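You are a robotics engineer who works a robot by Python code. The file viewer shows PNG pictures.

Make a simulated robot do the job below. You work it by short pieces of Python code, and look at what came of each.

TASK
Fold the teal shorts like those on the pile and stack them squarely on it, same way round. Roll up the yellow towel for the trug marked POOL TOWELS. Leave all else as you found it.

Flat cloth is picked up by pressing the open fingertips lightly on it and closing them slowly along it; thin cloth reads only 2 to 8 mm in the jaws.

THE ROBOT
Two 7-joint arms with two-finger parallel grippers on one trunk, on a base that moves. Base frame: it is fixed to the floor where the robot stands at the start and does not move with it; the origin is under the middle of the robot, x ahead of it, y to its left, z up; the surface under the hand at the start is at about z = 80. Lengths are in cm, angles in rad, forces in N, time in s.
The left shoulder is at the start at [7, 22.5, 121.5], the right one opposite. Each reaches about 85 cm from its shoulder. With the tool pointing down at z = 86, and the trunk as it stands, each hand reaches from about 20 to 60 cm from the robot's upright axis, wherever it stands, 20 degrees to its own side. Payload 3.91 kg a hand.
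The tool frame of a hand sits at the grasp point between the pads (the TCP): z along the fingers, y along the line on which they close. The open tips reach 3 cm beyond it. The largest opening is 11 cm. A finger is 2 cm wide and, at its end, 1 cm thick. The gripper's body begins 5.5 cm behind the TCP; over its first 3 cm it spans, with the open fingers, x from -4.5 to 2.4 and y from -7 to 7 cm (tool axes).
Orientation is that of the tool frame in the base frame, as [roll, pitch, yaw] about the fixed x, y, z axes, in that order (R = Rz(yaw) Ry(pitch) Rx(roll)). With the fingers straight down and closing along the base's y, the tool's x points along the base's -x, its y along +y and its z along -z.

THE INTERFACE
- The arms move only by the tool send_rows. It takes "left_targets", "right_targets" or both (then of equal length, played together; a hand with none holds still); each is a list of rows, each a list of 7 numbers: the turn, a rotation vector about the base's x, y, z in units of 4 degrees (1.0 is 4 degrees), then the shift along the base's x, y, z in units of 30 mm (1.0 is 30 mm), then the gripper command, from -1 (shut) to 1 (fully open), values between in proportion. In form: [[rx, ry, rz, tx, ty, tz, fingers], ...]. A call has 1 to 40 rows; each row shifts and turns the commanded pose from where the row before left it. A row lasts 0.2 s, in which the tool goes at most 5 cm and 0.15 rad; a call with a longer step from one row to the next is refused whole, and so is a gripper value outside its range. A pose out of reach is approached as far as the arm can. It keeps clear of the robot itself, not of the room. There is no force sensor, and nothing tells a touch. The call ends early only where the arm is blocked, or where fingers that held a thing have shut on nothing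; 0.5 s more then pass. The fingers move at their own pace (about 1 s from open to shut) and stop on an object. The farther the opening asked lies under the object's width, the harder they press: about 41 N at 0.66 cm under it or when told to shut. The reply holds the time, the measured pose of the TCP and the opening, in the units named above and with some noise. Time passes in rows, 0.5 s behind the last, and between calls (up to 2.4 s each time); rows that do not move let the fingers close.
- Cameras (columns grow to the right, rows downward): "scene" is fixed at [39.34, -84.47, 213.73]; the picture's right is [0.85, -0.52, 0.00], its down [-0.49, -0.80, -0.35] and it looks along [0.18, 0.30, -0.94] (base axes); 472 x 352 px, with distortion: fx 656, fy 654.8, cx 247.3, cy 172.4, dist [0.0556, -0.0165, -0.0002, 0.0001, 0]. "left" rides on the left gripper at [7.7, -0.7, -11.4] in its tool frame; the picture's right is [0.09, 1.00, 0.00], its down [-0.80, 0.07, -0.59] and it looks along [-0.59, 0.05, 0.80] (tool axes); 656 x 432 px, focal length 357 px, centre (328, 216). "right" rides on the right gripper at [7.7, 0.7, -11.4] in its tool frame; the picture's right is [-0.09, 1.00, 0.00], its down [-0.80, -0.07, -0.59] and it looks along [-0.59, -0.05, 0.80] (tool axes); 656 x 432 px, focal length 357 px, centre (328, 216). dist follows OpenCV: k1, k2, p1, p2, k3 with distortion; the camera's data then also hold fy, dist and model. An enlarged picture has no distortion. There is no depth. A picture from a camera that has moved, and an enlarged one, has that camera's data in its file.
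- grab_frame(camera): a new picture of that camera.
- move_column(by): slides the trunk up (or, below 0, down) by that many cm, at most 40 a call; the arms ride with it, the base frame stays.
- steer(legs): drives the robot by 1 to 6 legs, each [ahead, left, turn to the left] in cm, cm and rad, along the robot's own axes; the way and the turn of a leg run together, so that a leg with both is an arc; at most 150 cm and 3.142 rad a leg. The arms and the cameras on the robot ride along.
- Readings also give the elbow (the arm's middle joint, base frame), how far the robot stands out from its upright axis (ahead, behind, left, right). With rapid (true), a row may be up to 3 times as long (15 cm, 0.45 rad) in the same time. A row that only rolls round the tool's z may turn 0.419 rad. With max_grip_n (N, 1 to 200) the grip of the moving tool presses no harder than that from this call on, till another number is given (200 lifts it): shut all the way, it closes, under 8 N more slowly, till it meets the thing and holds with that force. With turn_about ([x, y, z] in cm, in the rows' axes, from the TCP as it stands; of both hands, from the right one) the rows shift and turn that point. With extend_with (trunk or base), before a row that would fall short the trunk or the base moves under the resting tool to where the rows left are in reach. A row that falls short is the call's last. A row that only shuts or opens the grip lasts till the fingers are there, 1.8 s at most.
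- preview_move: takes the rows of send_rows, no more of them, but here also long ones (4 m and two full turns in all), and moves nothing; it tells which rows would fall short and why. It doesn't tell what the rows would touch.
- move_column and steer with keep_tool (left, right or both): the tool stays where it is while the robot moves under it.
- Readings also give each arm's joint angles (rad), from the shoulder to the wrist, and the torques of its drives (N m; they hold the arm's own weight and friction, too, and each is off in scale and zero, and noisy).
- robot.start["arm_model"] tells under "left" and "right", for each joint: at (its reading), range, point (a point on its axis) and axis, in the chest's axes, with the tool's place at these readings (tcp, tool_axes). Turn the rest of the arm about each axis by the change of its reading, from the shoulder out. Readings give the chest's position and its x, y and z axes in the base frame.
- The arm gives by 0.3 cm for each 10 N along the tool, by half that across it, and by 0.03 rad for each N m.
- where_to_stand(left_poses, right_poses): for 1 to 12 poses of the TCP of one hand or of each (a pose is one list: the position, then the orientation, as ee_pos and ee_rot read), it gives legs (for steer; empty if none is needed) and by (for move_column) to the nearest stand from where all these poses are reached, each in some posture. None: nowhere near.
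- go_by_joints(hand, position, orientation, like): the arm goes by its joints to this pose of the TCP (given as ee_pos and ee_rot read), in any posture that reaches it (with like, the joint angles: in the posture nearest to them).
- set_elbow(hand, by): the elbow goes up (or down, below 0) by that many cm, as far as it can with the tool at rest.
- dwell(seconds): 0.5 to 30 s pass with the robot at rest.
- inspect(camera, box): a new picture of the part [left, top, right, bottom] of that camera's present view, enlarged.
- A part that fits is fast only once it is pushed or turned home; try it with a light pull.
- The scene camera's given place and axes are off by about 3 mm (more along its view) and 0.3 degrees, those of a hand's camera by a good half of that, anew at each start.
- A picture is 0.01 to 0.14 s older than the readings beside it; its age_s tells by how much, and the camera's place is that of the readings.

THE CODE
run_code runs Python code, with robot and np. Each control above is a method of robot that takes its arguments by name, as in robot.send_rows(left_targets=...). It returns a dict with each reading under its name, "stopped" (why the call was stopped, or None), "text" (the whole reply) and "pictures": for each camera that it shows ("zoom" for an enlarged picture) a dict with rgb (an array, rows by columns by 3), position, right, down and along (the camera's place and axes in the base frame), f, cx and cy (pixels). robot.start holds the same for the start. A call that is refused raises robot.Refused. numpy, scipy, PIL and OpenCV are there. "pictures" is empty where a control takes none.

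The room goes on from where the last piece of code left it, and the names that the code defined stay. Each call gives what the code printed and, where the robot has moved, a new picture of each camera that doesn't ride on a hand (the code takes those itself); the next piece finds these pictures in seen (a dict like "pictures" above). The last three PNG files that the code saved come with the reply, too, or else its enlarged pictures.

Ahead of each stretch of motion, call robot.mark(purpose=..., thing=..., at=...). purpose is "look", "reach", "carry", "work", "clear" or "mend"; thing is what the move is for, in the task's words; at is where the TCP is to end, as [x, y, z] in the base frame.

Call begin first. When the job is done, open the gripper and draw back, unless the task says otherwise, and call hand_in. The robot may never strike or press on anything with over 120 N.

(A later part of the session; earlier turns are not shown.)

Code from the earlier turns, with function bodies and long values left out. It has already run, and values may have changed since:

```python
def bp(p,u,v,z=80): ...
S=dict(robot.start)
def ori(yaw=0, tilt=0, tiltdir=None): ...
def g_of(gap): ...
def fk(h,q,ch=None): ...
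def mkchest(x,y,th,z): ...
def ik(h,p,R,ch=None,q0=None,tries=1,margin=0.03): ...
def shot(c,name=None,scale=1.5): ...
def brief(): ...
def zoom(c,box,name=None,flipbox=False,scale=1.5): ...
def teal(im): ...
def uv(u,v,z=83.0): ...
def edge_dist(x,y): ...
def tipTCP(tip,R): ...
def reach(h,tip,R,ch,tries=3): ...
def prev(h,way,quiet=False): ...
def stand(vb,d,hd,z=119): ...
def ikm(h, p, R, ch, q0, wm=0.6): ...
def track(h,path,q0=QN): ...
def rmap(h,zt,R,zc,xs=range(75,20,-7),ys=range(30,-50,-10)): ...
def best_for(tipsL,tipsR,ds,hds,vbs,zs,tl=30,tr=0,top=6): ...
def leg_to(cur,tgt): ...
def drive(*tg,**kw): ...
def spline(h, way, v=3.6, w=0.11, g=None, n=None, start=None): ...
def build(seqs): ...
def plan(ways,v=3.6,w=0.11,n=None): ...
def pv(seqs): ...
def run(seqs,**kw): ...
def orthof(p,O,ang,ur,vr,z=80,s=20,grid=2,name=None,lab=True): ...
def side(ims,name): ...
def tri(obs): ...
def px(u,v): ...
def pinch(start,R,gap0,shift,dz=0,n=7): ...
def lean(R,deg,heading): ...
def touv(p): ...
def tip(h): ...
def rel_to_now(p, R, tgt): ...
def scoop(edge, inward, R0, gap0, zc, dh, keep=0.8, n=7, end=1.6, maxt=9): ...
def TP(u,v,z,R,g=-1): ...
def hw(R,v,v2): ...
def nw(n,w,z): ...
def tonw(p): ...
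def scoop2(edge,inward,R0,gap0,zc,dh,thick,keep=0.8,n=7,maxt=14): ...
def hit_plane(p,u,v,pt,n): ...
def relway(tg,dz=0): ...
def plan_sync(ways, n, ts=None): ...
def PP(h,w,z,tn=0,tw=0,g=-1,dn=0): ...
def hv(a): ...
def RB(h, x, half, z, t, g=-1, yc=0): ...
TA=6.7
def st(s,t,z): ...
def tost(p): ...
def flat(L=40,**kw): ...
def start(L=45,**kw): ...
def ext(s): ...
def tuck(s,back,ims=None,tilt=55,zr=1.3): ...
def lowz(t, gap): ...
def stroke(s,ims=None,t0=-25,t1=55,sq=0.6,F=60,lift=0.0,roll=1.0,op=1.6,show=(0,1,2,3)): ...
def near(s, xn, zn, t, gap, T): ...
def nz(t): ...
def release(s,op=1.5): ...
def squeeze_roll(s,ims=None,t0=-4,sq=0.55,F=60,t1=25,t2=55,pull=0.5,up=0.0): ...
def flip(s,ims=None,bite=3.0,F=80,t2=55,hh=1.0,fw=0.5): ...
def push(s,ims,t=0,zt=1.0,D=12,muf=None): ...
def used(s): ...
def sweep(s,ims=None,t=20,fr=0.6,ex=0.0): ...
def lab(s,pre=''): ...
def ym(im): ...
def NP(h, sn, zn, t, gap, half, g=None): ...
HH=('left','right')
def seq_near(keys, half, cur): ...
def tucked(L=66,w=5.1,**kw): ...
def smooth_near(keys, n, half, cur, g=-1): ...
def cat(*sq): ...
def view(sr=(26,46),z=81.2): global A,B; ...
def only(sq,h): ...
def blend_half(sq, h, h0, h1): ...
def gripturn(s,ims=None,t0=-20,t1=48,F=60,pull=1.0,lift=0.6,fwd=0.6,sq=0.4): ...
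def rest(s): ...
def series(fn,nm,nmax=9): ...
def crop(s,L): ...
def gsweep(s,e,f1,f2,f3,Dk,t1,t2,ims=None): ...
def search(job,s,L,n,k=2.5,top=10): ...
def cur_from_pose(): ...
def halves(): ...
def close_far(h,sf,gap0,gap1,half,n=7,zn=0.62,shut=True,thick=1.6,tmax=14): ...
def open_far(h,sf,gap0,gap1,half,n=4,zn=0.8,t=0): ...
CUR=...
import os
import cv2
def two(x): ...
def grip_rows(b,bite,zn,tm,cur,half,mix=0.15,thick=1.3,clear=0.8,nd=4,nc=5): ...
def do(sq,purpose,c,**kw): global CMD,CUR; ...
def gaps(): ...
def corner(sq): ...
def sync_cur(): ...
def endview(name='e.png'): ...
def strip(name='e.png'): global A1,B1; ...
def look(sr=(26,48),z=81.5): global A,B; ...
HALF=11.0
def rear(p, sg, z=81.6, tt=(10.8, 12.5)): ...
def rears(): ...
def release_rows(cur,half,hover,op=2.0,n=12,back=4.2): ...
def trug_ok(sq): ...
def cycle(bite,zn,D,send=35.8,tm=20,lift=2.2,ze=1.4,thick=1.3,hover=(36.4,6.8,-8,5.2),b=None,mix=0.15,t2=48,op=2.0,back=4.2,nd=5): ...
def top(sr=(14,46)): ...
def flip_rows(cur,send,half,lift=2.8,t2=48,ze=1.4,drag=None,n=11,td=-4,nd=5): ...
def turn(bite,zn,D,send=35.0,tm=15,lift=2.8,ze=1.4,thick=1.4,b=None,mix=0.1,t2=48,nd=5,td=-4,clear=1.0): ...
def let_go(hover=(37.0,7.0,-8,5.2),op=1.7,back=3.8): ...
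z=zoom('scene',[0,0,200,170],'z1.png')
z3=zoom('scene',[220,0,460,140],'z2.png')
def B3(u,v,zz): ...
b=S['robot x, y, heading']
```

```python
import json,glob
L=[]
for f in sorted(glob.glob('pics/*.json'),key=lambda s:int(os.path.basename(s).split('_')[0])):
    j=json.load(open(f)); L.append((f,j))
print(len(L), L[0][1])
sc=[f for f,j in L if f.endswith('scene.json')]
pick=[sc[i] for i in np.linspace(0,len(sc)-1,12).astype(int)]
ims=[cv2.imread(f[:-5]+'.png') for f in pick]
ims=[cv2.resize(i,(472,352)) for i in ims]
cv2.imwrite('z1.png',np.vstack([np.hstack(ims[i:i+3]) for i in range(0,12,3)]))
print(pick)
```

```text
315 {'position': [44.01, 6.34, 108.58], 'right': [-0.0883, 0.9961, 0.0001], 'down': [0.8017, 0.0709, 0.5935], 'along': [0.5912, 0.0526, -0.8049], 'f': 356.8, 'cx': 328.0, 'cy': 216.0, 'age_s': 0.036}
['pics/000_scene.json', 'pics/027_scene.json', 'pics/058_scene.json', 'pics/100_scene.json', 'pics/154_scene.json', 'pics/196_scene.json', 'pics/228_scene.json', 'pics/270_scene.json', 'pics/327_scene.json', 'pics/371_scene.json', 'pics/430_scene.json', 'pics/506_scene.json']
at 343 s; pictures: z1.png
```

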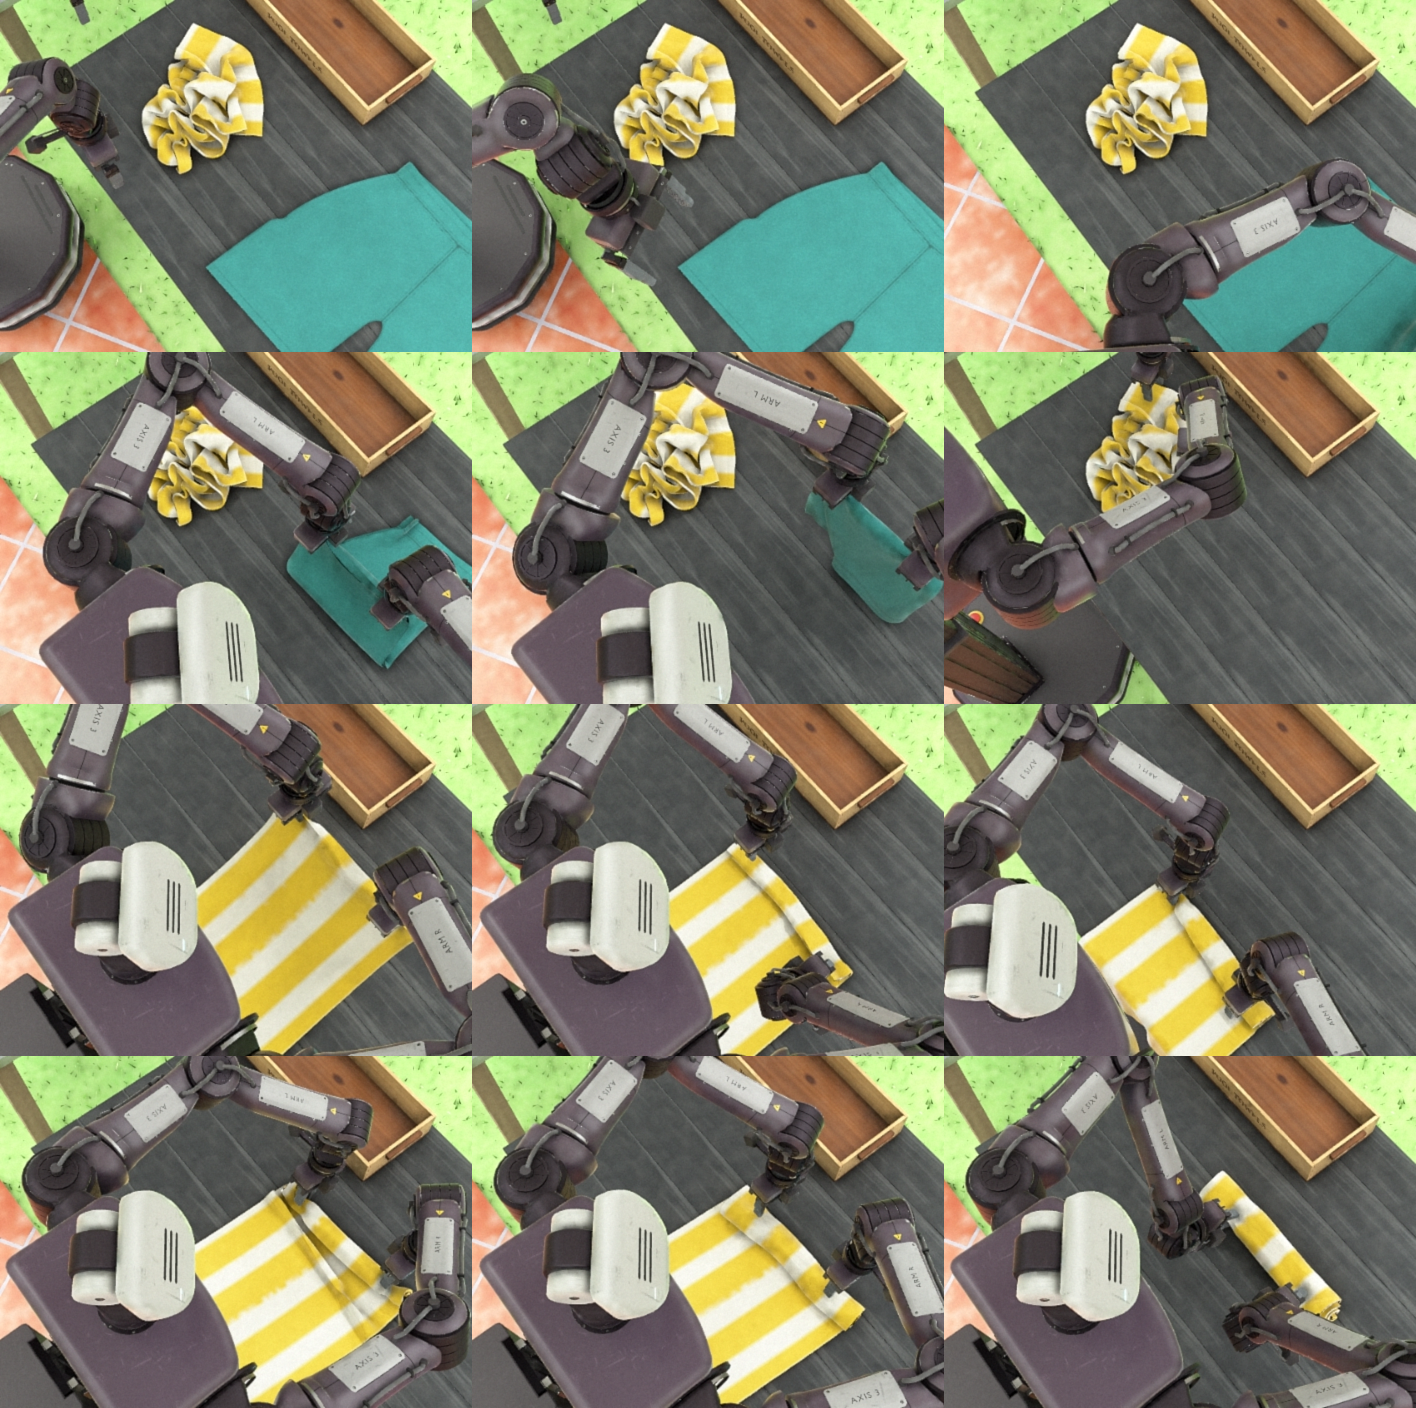

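```python
for zz in (0,40,75,100): print(zz,[np.round(tost(bp(z,u/1.5,v/1.5,zz)),1) for u,v in((20,55),(135,262))])
print('table corner',np.round(tost(bp(z,95/1.5,288/1.5,80)),1))
im=[cv2.imread(f[:-5]+'.png') for f,j in L[:14] if 'scene' not in f and 'zoom' not in f]
print([f for f,j in L[:14]])
im=[cv2.resize(i,(656,432)) for i in im][:4]
while len(im)<4: im.append(im[0]*0)
cv2.imwrite('z1.png',np.vstack([np.hstack(im[:2]),np.hstack(im[2:])]))
# hand pictures that look back toward the robot or to the left
for f,j in L:
    if ('left' in f or 'right' in f) and j['along'][0]<-0.3: print(f,np.round(j['position']),np.round(j['along'],2))
```

```text
0 [array([ 11.9, 144.2]), array([  7.8, 111. ])]
40 [array([  8.9, 112.6]), array([ 5.6, 85.6])]
75 [array([ 6.2, 85. ]), array([ 3.6, 63.4])]
100 [array([ 4.3, 65.2]), array([ 2.1, 47.6])]
table corner [-0.2 60.3]
['pics/000_left.json', 'pics/000_scene.json', 'pics/000_right.json', 'pics/001_scene.json', 'pics/002_left.json', 'pics/003_right.json', 'pics/004_scene.json', 'pics/005_zoom.json', 'pics/006_zoom.json', 'pics/008_scene.json', 'pics/012_scene.json', 'pics/014_right.json', 'pics/015_scene.json', 'pics/016_zoom.json']
pics/158_left.json [  95. -129.  125.] [-0.58 -0.14 -0.8 ]
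pics/161_left.json [  95. -129.  125.] [-0.58 -0.14 -0.8 ]
pics/167_left.json [  97. -144.  109.] [-0.57  0.03 -0.82]
pics/174_left.json [  97. -157.  100.] [-0.49  0.11 -0.86]
pics/179_left.json [  98. -142.  121.] [-0.58 -0.14 -0.8 ]
at 343 s; pictures: z1.png
```

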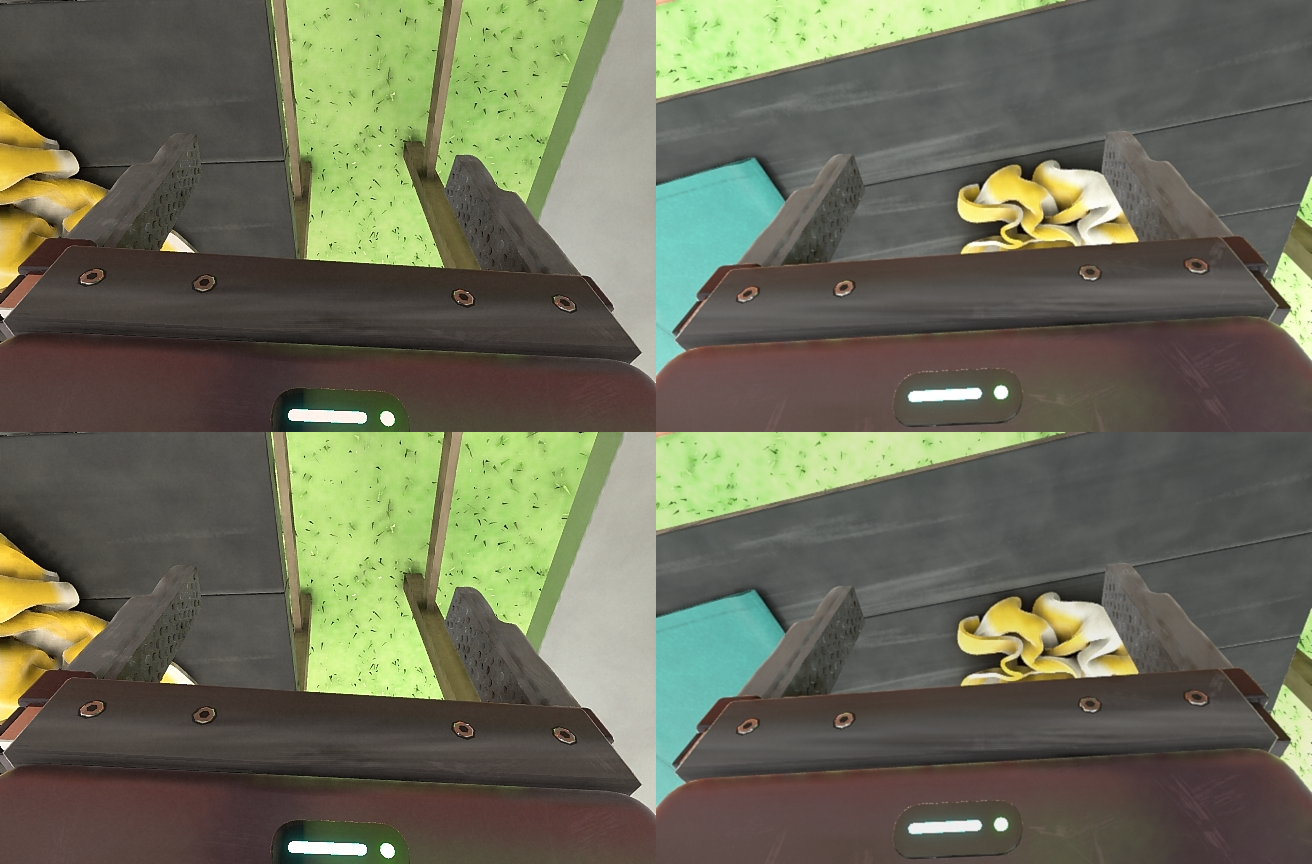

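```python
j=dict(L[0][1]); print(L[0][0])
for k in('position','right','down','along'): j[k]=np.array(j[k])
for n,(u,v,zz) in dict(foot_end=(312,160,4),foot_far=(306,258,4),leg_bot=(303,196,4),leg_top=(288,0,60),edge0=(268,0,80),edge1=(295,258,80),leg2=(432,175,4),foot2=(412,142,4),top2=(600,0,75)).items(): print(n,np.round(tost(bp(j,u,v,zz)),1))
im=cv2.imread('pics/000_left.png'); print(im.shape); cv2.imwrite('z1.png',cv2.resize(im[0:270,230:480],None,fx=3,fy=3))
for sb,tb,dh in ((-8.3,31,0),(-4,29,0),(-2,27,0),(-2,25,5),(0,26,0)):
  for cz in (126.4,120):
    for tl in (5,12,20):
        q=st(sb,tb,0); ch=mkchest(q[0]+0.4,q[1],np.radians(TA+dh),cz); o=[]
        for h in HH:
            sg=1 if h=='left' else -1
            for zt in (81.5,92):
                R=lean(ori(TA-90*sg),tl,TA); e,qq,m=ikm(h,tipTCP(st(65,31+sg*11,zt),R),R,ch,np.array([1.5,0.2,-2,0.8,-1.1,0,0.7])); o.append((round(e,1),round(m,2)))
        print(sb,tb,dh,cz,tl,[tuple(float(x) for x in k) for k in o])
```

```text
pics/000_left.json
foot_end [65.1 58.4]
foot_far [108.5  53.6]
leg_bot [79.  54.4]
leg_top [15.2 60.3]
edge0 [13.4 60.9]
edge1 [37.5 60.8]
leg2 [71.9 98.3]
foot2 [59.7 90.3]
top2 [14.6 87. ]
(432, 656, 3)
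-8.3 31 0 126.4 5 [(4.0, 0.0), (2.5, 0.0), (3.9, 0.0), (2.5, 0.0)]
-8.3 31 0 126.4 12 [(2.1, 0.0), (0.6, 0.0), (2.1, 0.0), (0.6, 0.0)]
-8.3 31 0 126.4 20 [(0.1, 0.0), (0.0, 0.41), (0.1, 0.0), (0.0, 0.4)]
-8.3 31 0 120 5 [(2.9, 0.0), (2.3, 0.0), (2.9, 0.0), (2.3, 0.0)]
-8.3 31 0 120 12 [(1.0, 0.0), (0.3, 0.0), (1.0, 0.0), (0.3, 0.0)]
-8.3 31 0 120 20 [(0.0, 0.35), (0.0, 0.34), (0.0, 0.35), (0.0, 0.34)]
-4 29 0 126.4 5 [(1.0, 0.0), (0.0, 0.07), (1.5, 0.0), (0.2, 0.0)]
-4 29 0 126.4 12 [(0.0, 0.33), (0.0, 0.38), (0.0, 0.12), (0.0, 0.33)]
-4 29 0 126.4 20 [(0.0, 0.57), (0.0, 0.4), (0.0, 0.46), (0.0, 0.4)]
-4 29 0 120 5 [(0.1, 0.0), (0.0, 0.11), (0.6, 0.0), (0.0, 0.0)]
-4 29 0 120 12 [(0.0, 0.38), (0.0, 0.3), (0.0, 0.34), (0.0, 0.23)]
-4 29 0 120 20 [(0.0, 0.48), (0.0, 0.34), (0.0, 0.46), (0.0, 0.33)]
-2 27 0 126.4 5 [(0.0, 0.13), (0.0, 0.27), (0.7, 0.0), (0.0, 0.22)]
-2 27 0 126.4 12 [(0.0, 0.47), (0.0, 0.37), (0.0, 0.29), (0.0, 0.35)]
-2 27 0 126.4 20 [(0.0, 0.58), (0.0, 0.4), (0.0, 0.48), (0.0, 0.39)]
-2 27 0 120 5 [(0.0, 0.31), (0.0, 0.12), (0.0, 0.1), (0.0, 0.24)]
-2 27 0 120 12 [(0.0, 0.39), (0.0, 0.24), (0.0, 0.37), (0.0, 0.24)]
-2 27 0 120 20 [(0.0, 0.48), (0.0, 0.36), (0.0, 0.44), (0.0, 0.32)]
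-2 25 5 126.4 5 [(0.7, 0.0), (0.0, 0.17), (0.0, 0.09), (0.0, 0.25)]
-2 25 5 126.4 12 [(0.0, 0.36), (0.0, 0.35), (0.0, 0.43), (0.0, 0.34)]
-2 25 5 126.4 20 [(0.0, 0.57), (0.0, 0.42), (0.0, 0.54), (0.0, 0.39)]
-2 25 5 120 5 [(0.0, 0.05), (0.0, 0.19), (0.0, 0.28), (0.0, 0.19)]
-2 25 5 120 12 [(0.0, 0.39), (0.0, 0.23), (0.0, 0.38), (0.0, 0.24)]
-2 25 5 120 20 [(0.0, 0.49), (0.0, 0.33), (0.0, 0.42), (0.0, 0.3)]
0 26 0 126.4 5 [(0.0, 0.39), (0.0, 0.27), (0.0, 0.12), (0.0, 0.24)]
0 26 0 126.4 12 [(0.0, 0.47), (0.0, 0.33), (0.0, 0.39), (0.0, 0.33)]
0 26 0 126.4 20 [(0.0, 0.57), (0.0, 0.4), (0.0, 0.52), (0.0, 0.39)]
0 26 0 120 5 [(0.0, 0.33), (0.0, 0.18), (0.0, 0.27), (0.0, 0.17)]
0 26 0 120 12 [(0.0, 0.39), (0.0, 0.19), (0.0, 0.38), (0.0, 0.22)]
0 26 0 120 20 [(0.0, 0.48), (0.0, 0.29), (0.0, 0.42), (0.0, 0.31)]
at 343 s; pictures: z1.png
```

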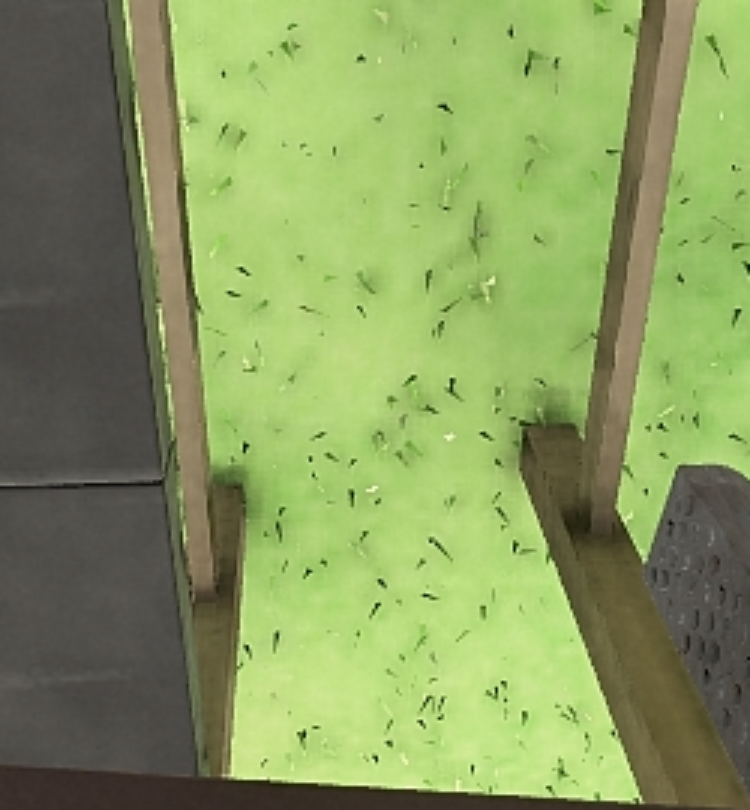

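```python
def loadp(n):
    j=json.load(open('pics/%s.json'%n)); j={k:(np.array(v) if isinstance(v,list) else v) for k,v in j.items()}; j['rgb']=cv2.imread('pics/%s.png'%n)[:,:,::-1].copy(); return j
p0=loadp('000_scene'); p1=loadp('196_scene'); print({k:v for k,v in p1.items() if k!='rgb'})
for k in seen['scene']:
    if k not in p0: p0[k]=seen['scene'][k]; p1[k]=seen['scene'][k]
for zz in (10,20,30): print(zz,[round(float(np.linalg.norm(bp(p0,u,v,zz)[:2])),1) for u,v in((84,228),(82,262),(62,297),(35,318),(5,329))])
cv2.imwrite('z1.png',np.hstack([cv2.resize(p0['rgb'][130:352,0:200,::-1],None,fx=3,fy=3),cv2.resize(p1['rgb'][130:352,0:200,::-1],None,fx=3,fy=3)]))
z4=zoom('scene',[0,200,200,352],'z2.png')
print([ (f,np.round(j['position']),np.round(j['along'],2)) for f,j in L if ('left' in f or 'right' in f) and j['along'][0]<-0.2])
```

```text
{'position': array([ 39.34, -84.47, 213.73]), 'right': array([ 0.8534, -0.5213,  0.    ]), 'down': array([-0.4883, -0.7993, -0.3504]), 'along': array([ 0.1827,  0.299 , -0.9366]), 'f': 656.0, 'cx': 247.3, 'cy': 172.4, 'fy': 654.8, 'dist': array([ 0.0556, -0.0165, -0.0002,  0.0001,  0.    ]), 'model': 'radial', 'age_s': 0.017}
10 [25.9, 26.3, 26.3, 26.2, 26.3]
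20 [28.0, 29.3, 29.6, 29.1, 28.3]
30 [30.4, 32.4, 32.8, 32.1, 30.7]
[('pics/158_left.json', array([  95., -129.,  125.]), array([-0.58, -0.14, -0.8 ])), ('pics/161_left.json', array([  95., -129.,  125.]), array([-0.58, -0.14, -0.8 ])), ('pics/167_left.json', array([  97., -144.,  109.]), array([-0.57,  0.03, -0.82])), ('pics/174_left.json', array([  97., -157.,  100.]), array([-0.49,  0.11, -0.86])), ('pics/179_left.json', array([  98., -142.,  121.]), array([-0.58, -0.14, -0.8 ])), ('pics/244_right.json', array([ 85., -74.,  95.]), array([-0.23,  0.57, -0.79])), ('pics/331_right.json', array([ 67., -77.,  95.]), array([-0.2 ,  0.57, -0.79])), ('pics/370_right.json', array([ 89., -74.,  95.]), array([-0.27,  0.57, -0.78])), ('pics/390_right.json', array([ 89., -74.,  95.]), array([-0.25,  0.57, -0.78])), ('pics/406_right.json', array([ 88., -73.,  95.]), array([-0.28,  0.57, -0.77])), ('pics/421_right.json', array([ 83., -73.,  95.]), array([-0.3 ,  0.56, -0.77])), ('pics/436_right.json', array([ 83., -73.,  95.]), array([-0.29,  0.57, -0.77])), ('pics/467_right.json', array([ 86., -73.,  96.]), array([-0.25,  0.57, -0.78])), ('pics/483_right.json', array([ 86., -73.,  96.]), array([-0.28,  0.56, -0.78])), ('pics/500_right.json', array([ 85., -73.,  96.]), array([-0.28,  0.57, -0.77]))]
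at 343 s; pictures: z1.png, z2.png
```

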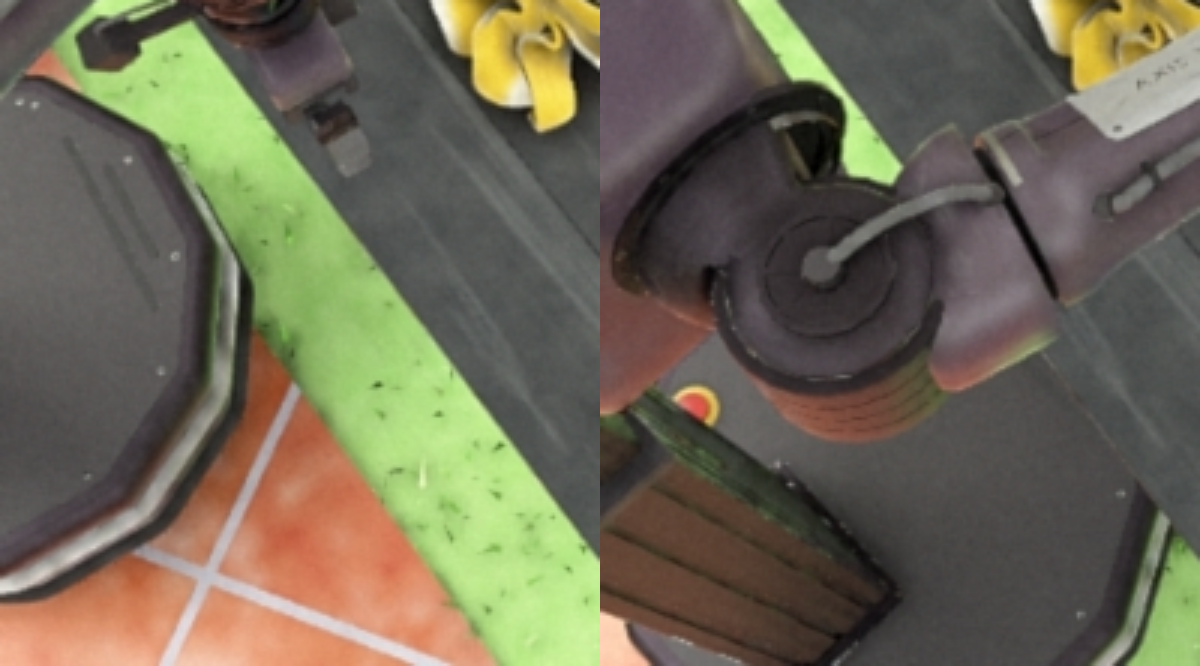

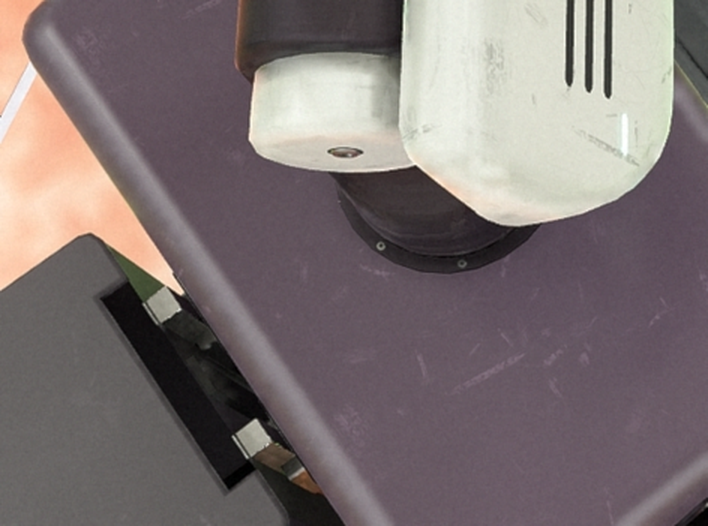

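```python
for h in HH: CUR[h][3]=S[h+'_finger_gap']
x=np.array([CUR[h][0] for h in HH]); g=np.array([CUR[h][3] for h in HH]); op=2.1
s1,c=seq_near([(x-0.05,1.4,47,g+op-0.2,2),(x-0.3,1.4,47,g+op,2)],HALF,CUR)
s2,c=smooth_near([(x-2.7,1.5,46,g+op),(x-4.2,3.0,38,g+op+0.6),(x-4.0,6.0,18,7.5),(31.2,6.8,0,11)],12,HALF,c,g=None)
sq=cat(s1,s2); do(sq,'reach',c); look(); print(rears()); top((22,50))
z=zoom('scene',[340,220,420,290],'z1.png')
```

```text
preview: every row is in reach
left err [-0.09  0.07  0.1 ] rot 0.004 gap 11.0 q [1.543, 0.538, -1.868, 1.738, -1.264, -0.079, 1.197]
right err [-0.03  0.01  0.14] rot 0.004 gap 11.0 q [1.536, 0.527, -1.854, 1.726, -1.278, -0.079, 1.19]
[41.8, 42.5]
at 347 s; pictures: scene, o.png, o2.png, z1.png
```

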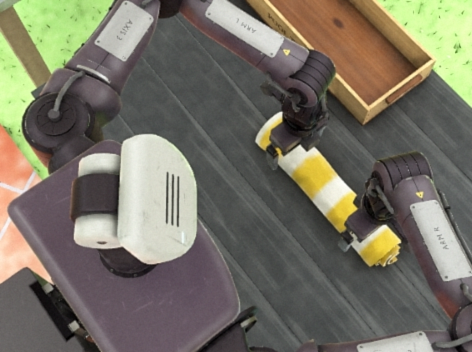

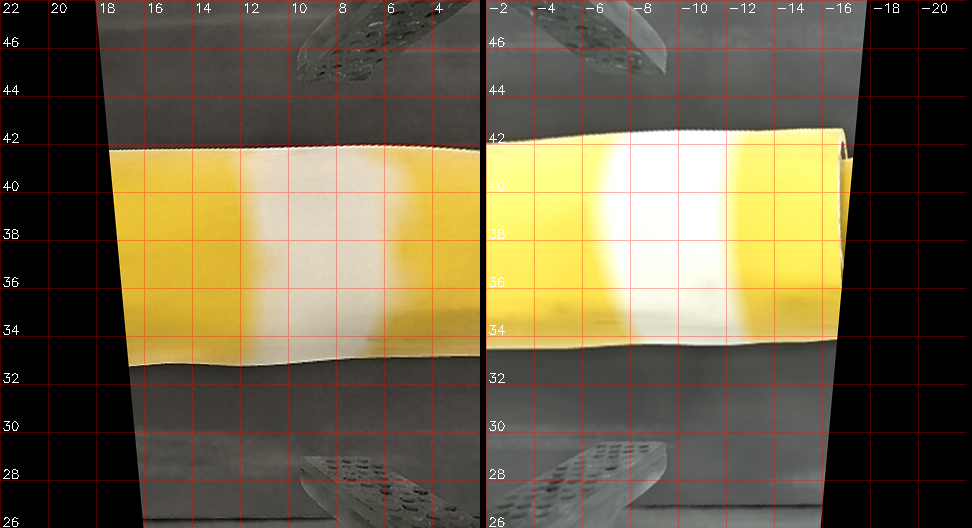

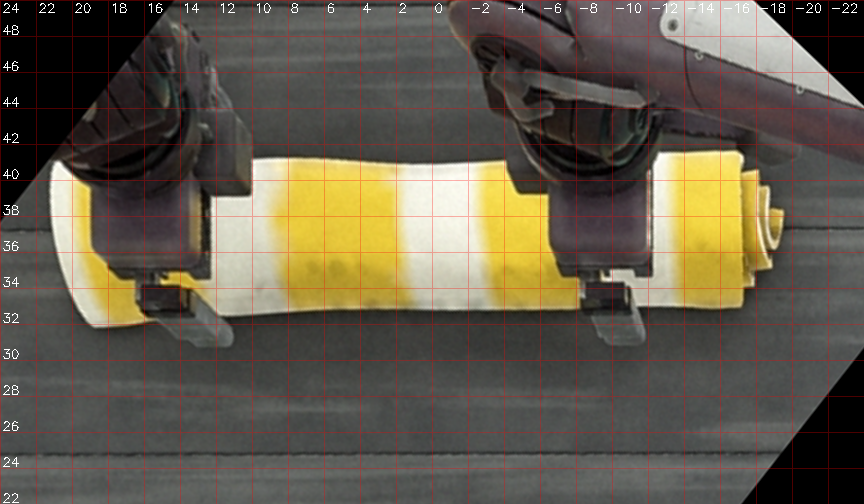

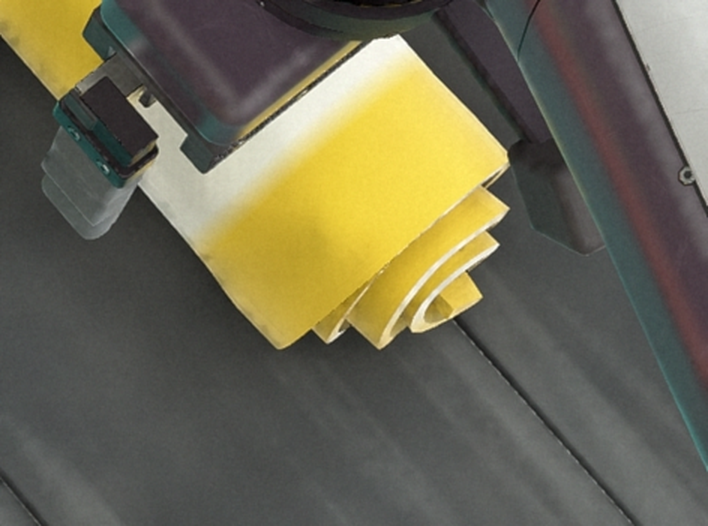

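```python
def CP(h,s,t,z,tilt,g):
    sg=1 if h=='left' else -1; R=lean(ori(TA-90*sg),tilt,TA); return (tipTCP(st(s,t,z),R),R,g)
SC={'left':37.4,'right':38.1}; TT={'left':11.6,'right':-10.2}
ways={h:[CP(h,SC[h],TT[h],85.3,0,1.0),CP(h,SC[h],TT[h],80.45,0,1.0)] for h in HH}
s1=plan_sync(ways,6)
s2={h:[CP(h,SC[h],TT[h],80.45,0,g_of(x)) for x in (9.5,8,6.6,5.3,4.1,3.0,2.0,1.2,1.2,1.2)] for h in HH}
sq=cat(s1,s2); do(sq,'reach',None,max_grip_n=14); print(gaps())
A=shot('left','l.png');B=shot('right','r.png'); top((22,50))
```

```text
preview: every row is in reach
left err [-0.01 -0.01  0.19] rot 0.006 gap 3.15 q [1.421, 0.499, -1.915, 1.595, -1.15, -0.145, 1.086]
right err [-0.15  0.21  0.34] rot 0.01 gap 3.25 q [1.422, 0.44, -1.909, 1.543, -1.159, -0.119, 1.094]
[3.15, 3.25]
at 357 s; pictures: scene, l.png, r.png, o2.png
```

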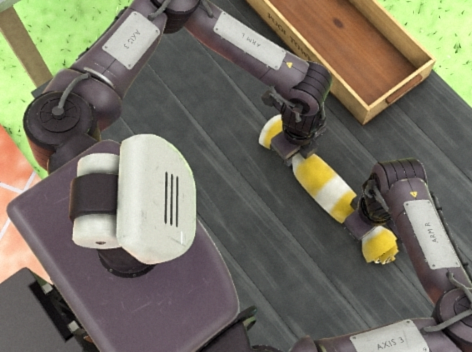

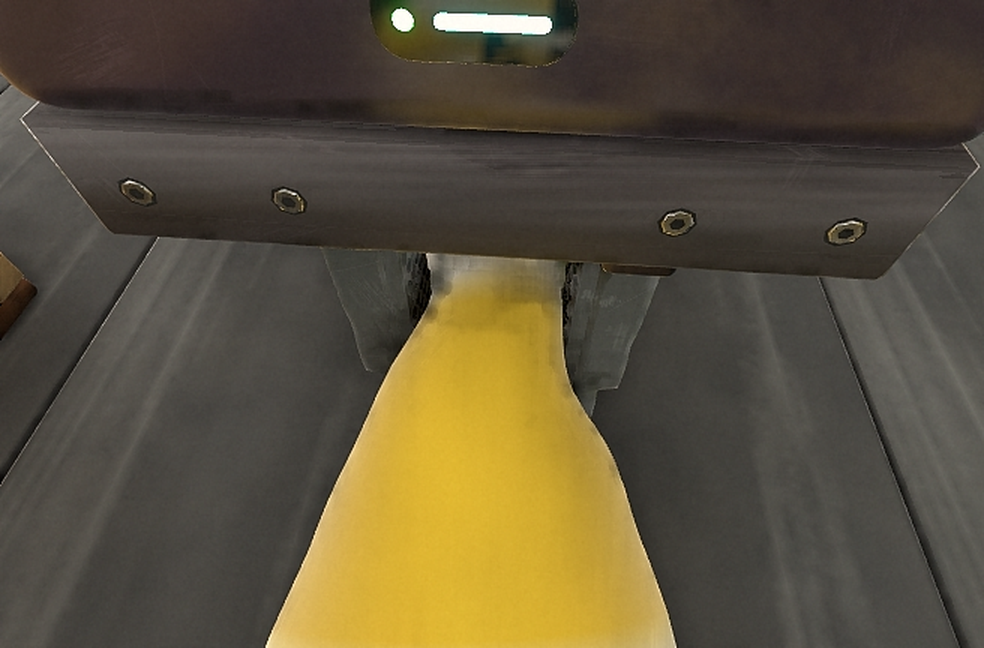

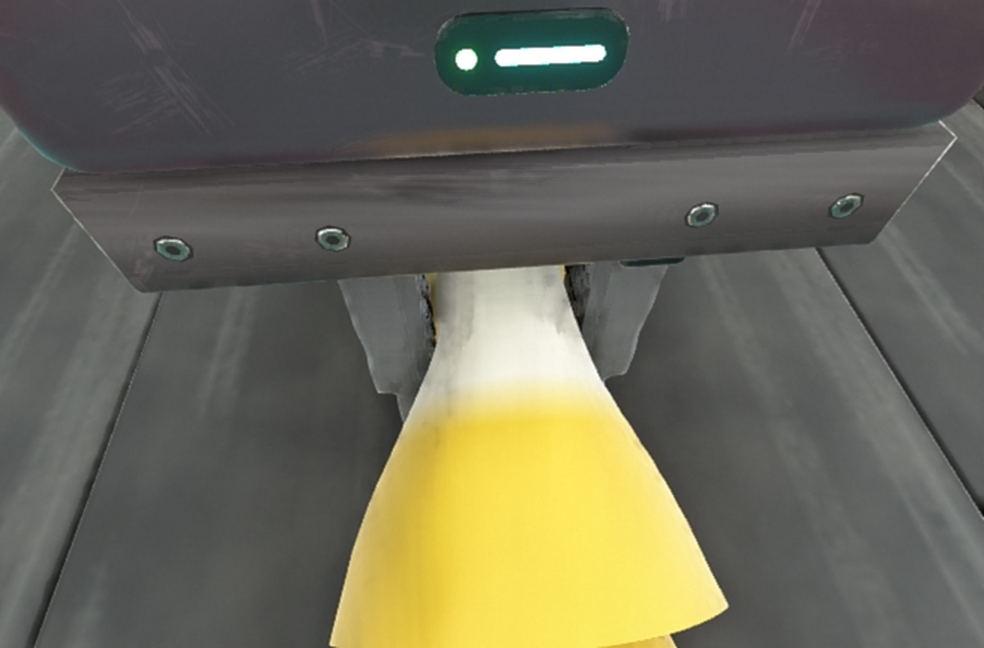

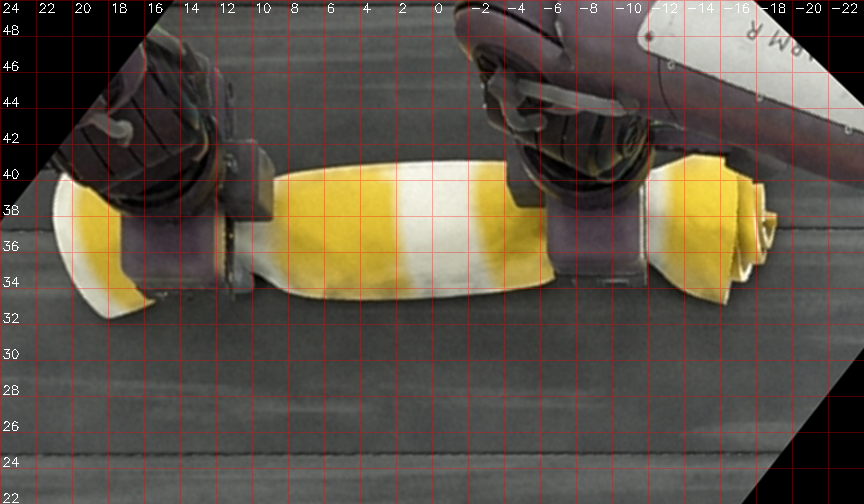

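```python
gq=g_of(1.2)
ways={h:[CP(h,SC[h]+0.3,TT[h],84,1,gq),CP(h,42,TT[h],93.5,8,gq)] for h in HH}
sq=plan_sync(ways,9); do(sq,'carry',None); print(gaps())
A=shot('left','l.png'); z=zoom('scene',[250,80,450,290],'z1.png')
```

```text
preview: every row is in reach
left err [0.   0.03 0.03] rot 0.003 gap 2.96 q [1.719, 0.55, -1.876, 1.751, -1.271, -0.052, 1.19]
right err [-0.05  0.07  0.07] rot 0.007 gap 2.86 q [1.71, 0.501, -1.864, 1.723, -1.281, -0.042, 1.215]
[2.96, 2.86]
at 360 s; pictures: scene, l.png, z1.png
```

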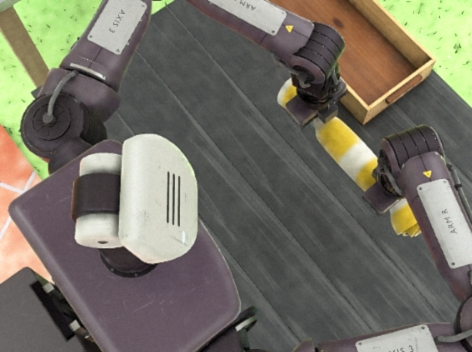

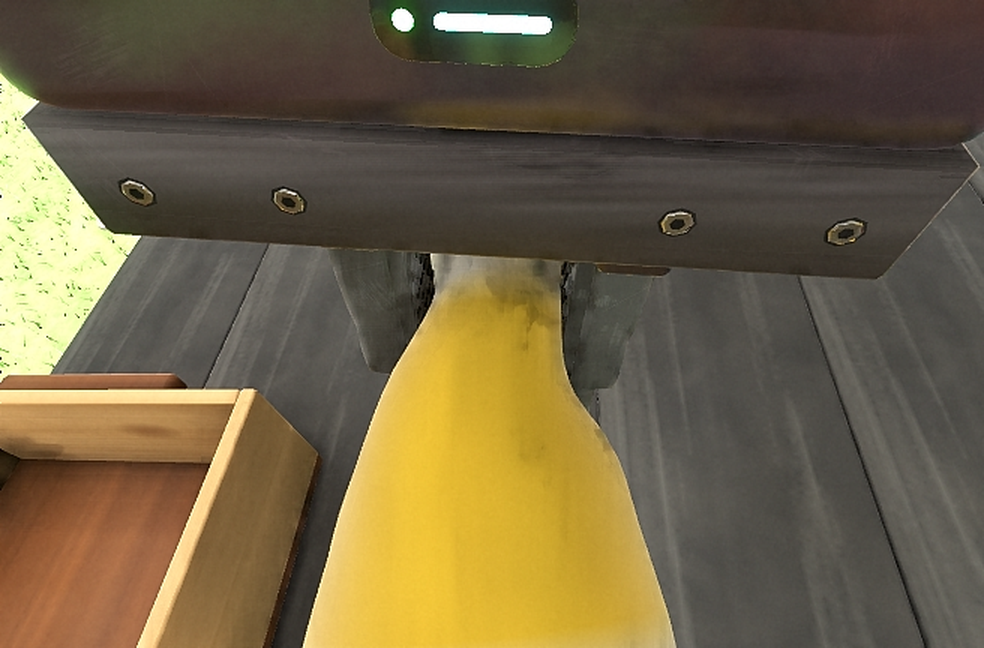

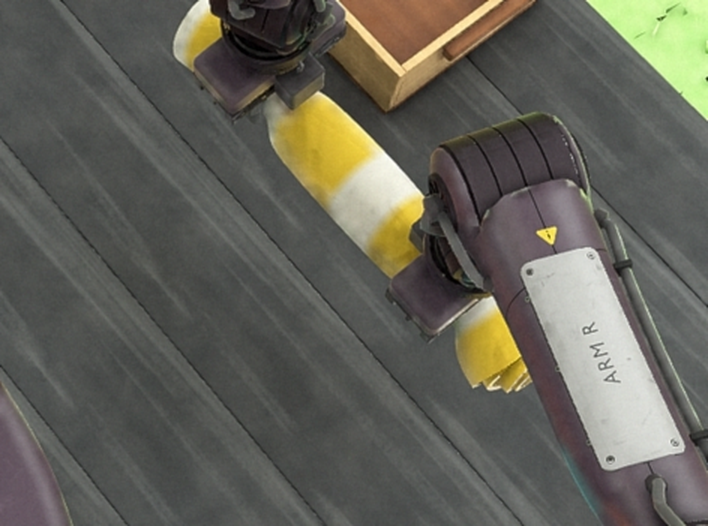

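```python
f=lambda u,v,zz: np.round(tost(bp(A,*px(u,v),zz)),2)
print('top inner',f(120,404,87.7),f(235,404,87.7),'top outer',f(120,389,87.7),f(256,389,87.7),'bottom corner',f(320,458,80),f(317,454,80.7))
for zz in (80.5,81,81.5): print(zz,f(120,461,zz),f(20,459,zz))
sb,tb,dh=-3,22,6
q=st(sb,tb,0); ch=mkchest(q[0]+0.4,q[1],np.radians(TA+dh),126.4)
for tl in (10,13,16):
    o=[]
    for h in HH:
        sg=1 if h=='left' else -1
        for zt in (81.5,93):
            R=lean(ori(TA-90*sg),tl,TA); e,qq,m=ikm(h,tipTCP(st(65,31+TT[h],zt),R),R,ch,np.array([1.5,0.2,-2,0.8,-1.1,0,0.7])); o.append((round(float(e),1),round(float(m),2)))
    print(tl,o)
```

```text
top inner [61.09  8.79] [55.06  8.73] top outer [61.56  7.97] [54.3   7.93] bottom corner [54.29  8.09] [54.17  8.14]
80.5 [66.75  8.83] [73.84  8.9 ]
81 [66.24  9.02] [73.21  9.09]
81.5 [65.74  9.21] [72.57  9.28]
10 [(0.0, 0.0), (0.0, 0.35), (0.0, 0.17), (0.0, 0.27)]
13 [(0.0, 0.33), (0.0, 0.38), (0.0, 0.3), (0.0, 0.32)]
16 [(0.0, 0.46), (0.0, 0.39), (0.0, 0.39), (0.0, 0.35)]
at 360 s; pictures: none, as the robot has not moved
```

```python
q=st(-3,22,0)
robot.mark(purpose='carry',thing='the yellow towel',at=[float(x) for x in st(46,39,96.5)])
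r=drive([float(q[0]),float(q[1]),float(np.radians(TA+6))]); CMD={}
print(r['stopped']); brief(); b=S['robot x, y, heading']; print(tost(np.r_[b[:2],0]),np.degrees(b[2])-TA,[np.round(tost(tip(h)),1) for h in HH])
A=shot('left','l.png');B=shot('right','r.png')
```

```text
None
t 362.2 stopped None
left [81.17, -15.83, 96.51] [2.999, -0.002, 1.791] gap 2.99 q [1.717, 0.552, -1.876, 1.751, -1.271, -0.054, 1.19] elb [59.5, 4.8, 129.8]
right [85.95, -37.06, 96.56] [-3.009, 0.002, -1.349] gap 2.83 q [1.71, 0.501, -1.862, 1.723, -1.281, -0.042, 1.215] elb [76.0, -65.1, 129.7]
base [35.21, -38.51, 0.221] chest [35.61, -38.16, 126.44] out [55.0, 26.0, 44.0, 42.0]
[-3.09 21.58] 5.962367272391194 [array([45.6, 38.8]), array([47.9, 17.2])]
at 362 s; pictures: scene, l.png, r.png
```

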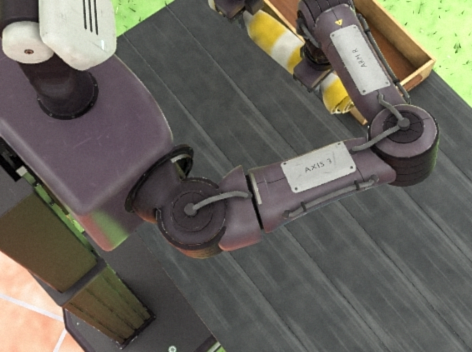

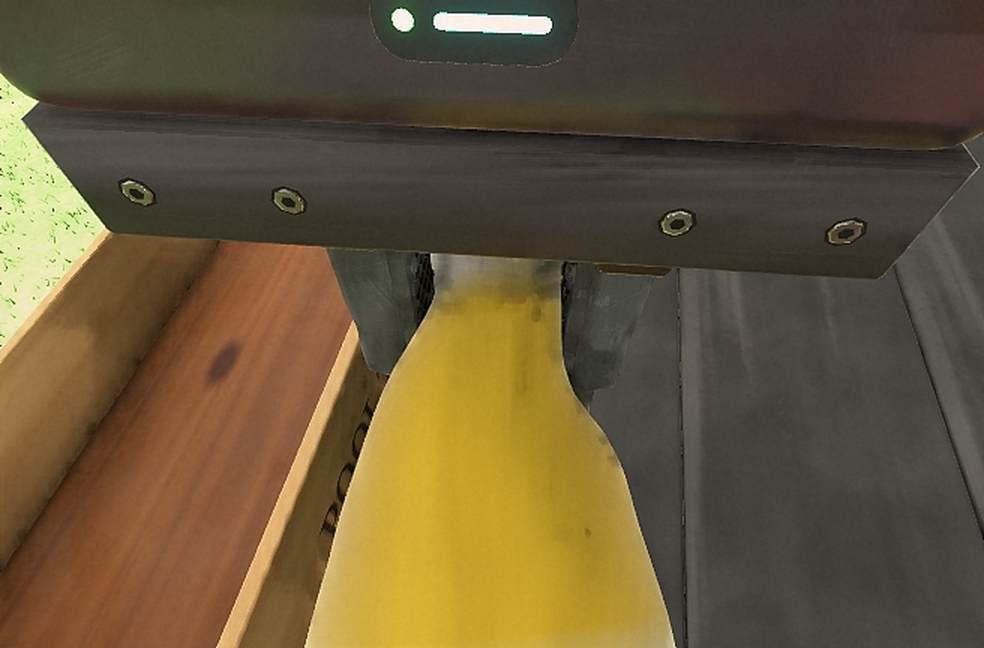

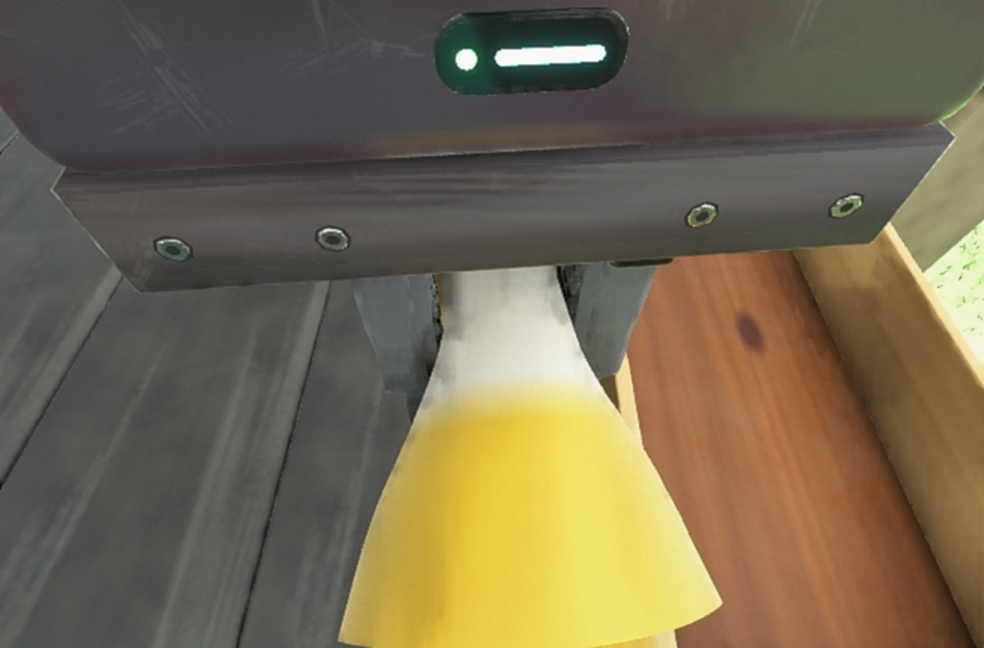

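```python
ways={h:[CP(h,63.3,31+TT[h],92.5,13,gq)] for h in HH}
sq=plan_sync(ways,9); do(sq,'carry',None); print(gaps())
A=shot('left','l.png');B=shot('right','r.png'); z=zoom('scene',[220,0,460,140],'z2.png')
```

```text
preview: every row is in reach
left err [ 0.06  0.08 -0.  ] rot 0.008 gap 2.91 q [1.656, 0.241, -1.993, 0.911, -1.098, 0.182, 0.635]
right err [-0.03  0.11 -0.  ] rot 0.005 gap 2.81 q [1.634, 0.138, -1.916, 0.939, -1.192, 0.063, 0.942]
[2.91, 2.81]
at 365 s; pictures: scene, l.png, r.png, z2.png
```

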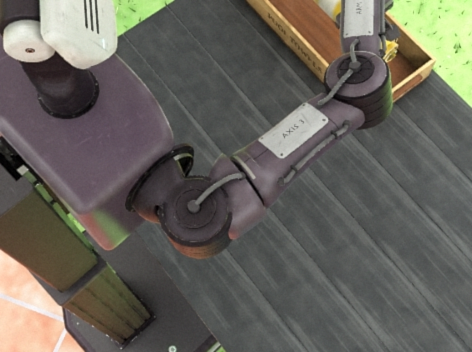

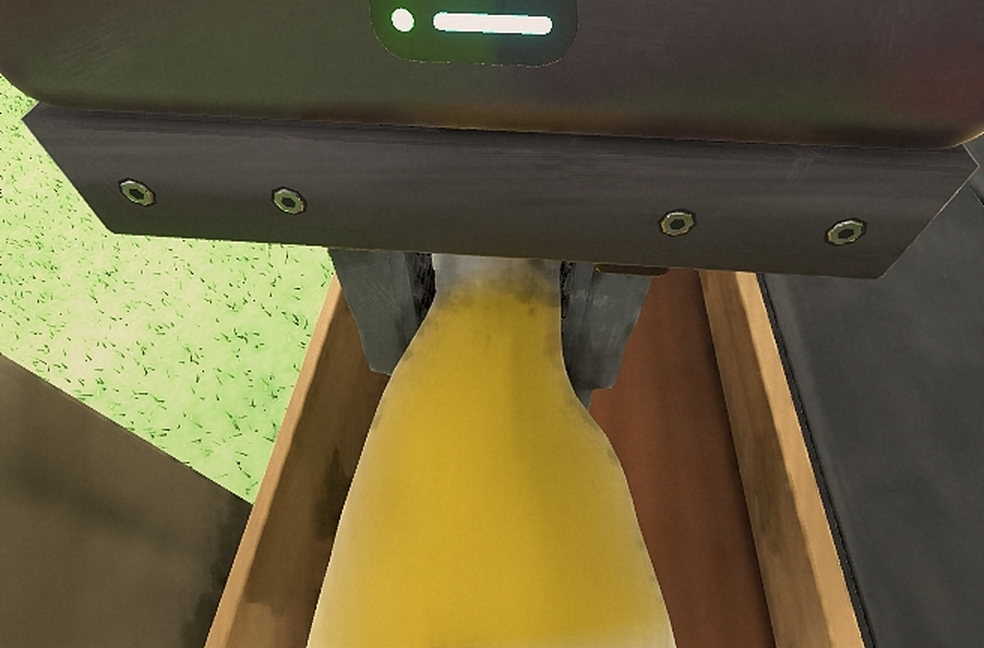

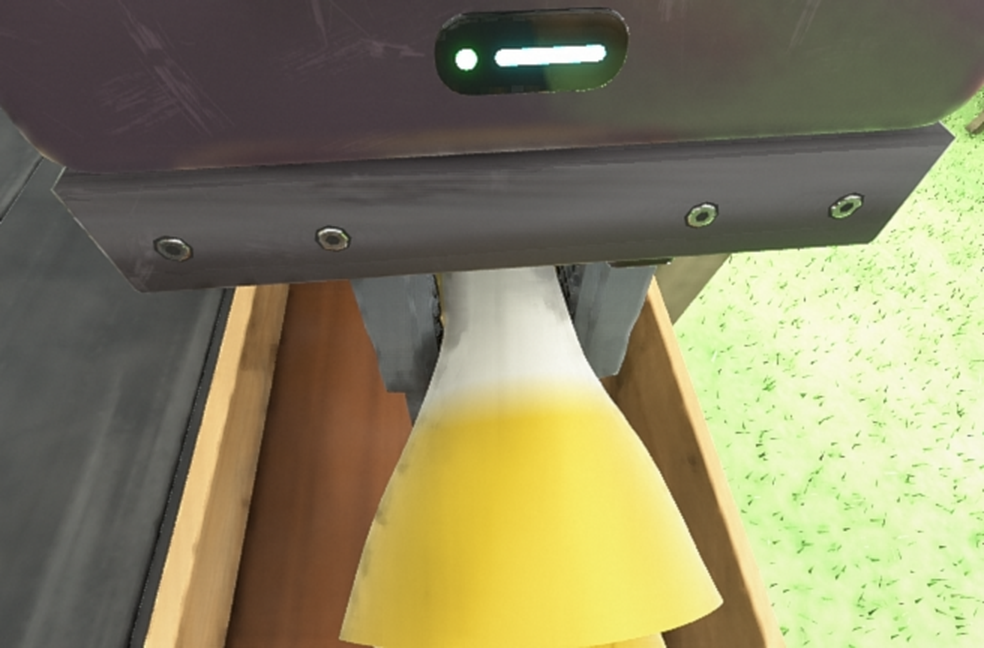

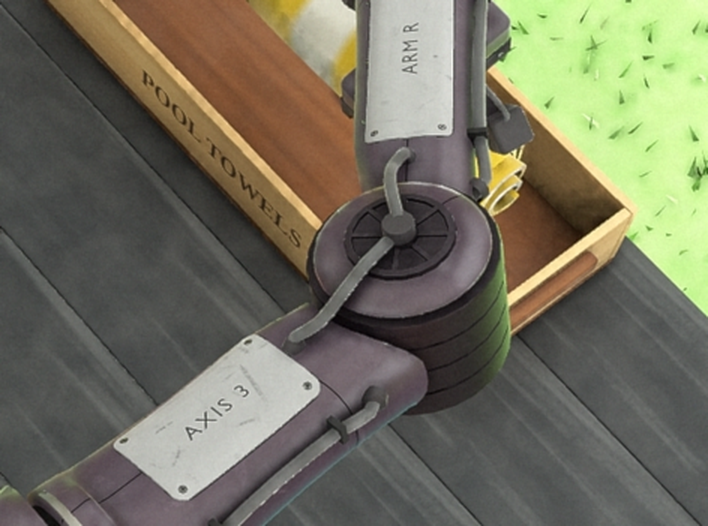

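```python
fa=lambda P,u,v,zz: np.round(tost(bp(P,*px(u,v),zz)),2)
print('near in',fa(A,736,275,87.7),fa(A,843,640,87.7),fa(B,257,290,87.7),fa(B,186,640,87.7),'far in',fa(A,345,285,87.7),fa(A,232,640,87.7),fa(B,652,300,87.7),fa(B,765,640,87.7))
TC_=30.6
ways={h:[CP(h,63.2,TC_+TT[h],86.5,13,gq),CP(h,63.9,TC_+TT[h],83.2,13,gq),CP(h,64.9,TC_+TT[h],81.55,13,gq)] for h in HH}
sq=plan_sync(ways,10); do(sq,'carry',None); print(gaps())
A=shot('left','l.png');B=shot('right','r.png')
```

```text
near in [54.45 34.22] [54.09 47.76] [55.01 28.58] [55.27 15.76] far in [73.27 32.69] [73.09 48.88] [73.83 29.93] [73.75 14.69]
preview: every row is in reach
left err [0.23 0.03 0.1 ] rot 0.002 gap 2.91 q [1.377, -0.026, -2.124, 0.379, -0.937, 0.309, 0.524]
right err [0.05 0.15 0.16] rot 0.005 gap 2.81 q [1.4, -0.042, -2.047, 0.534, -1.004, 0.138, 0.815]
[2.91, 2.81]
at 370 s; pictures: scene, l.png, r.png
```

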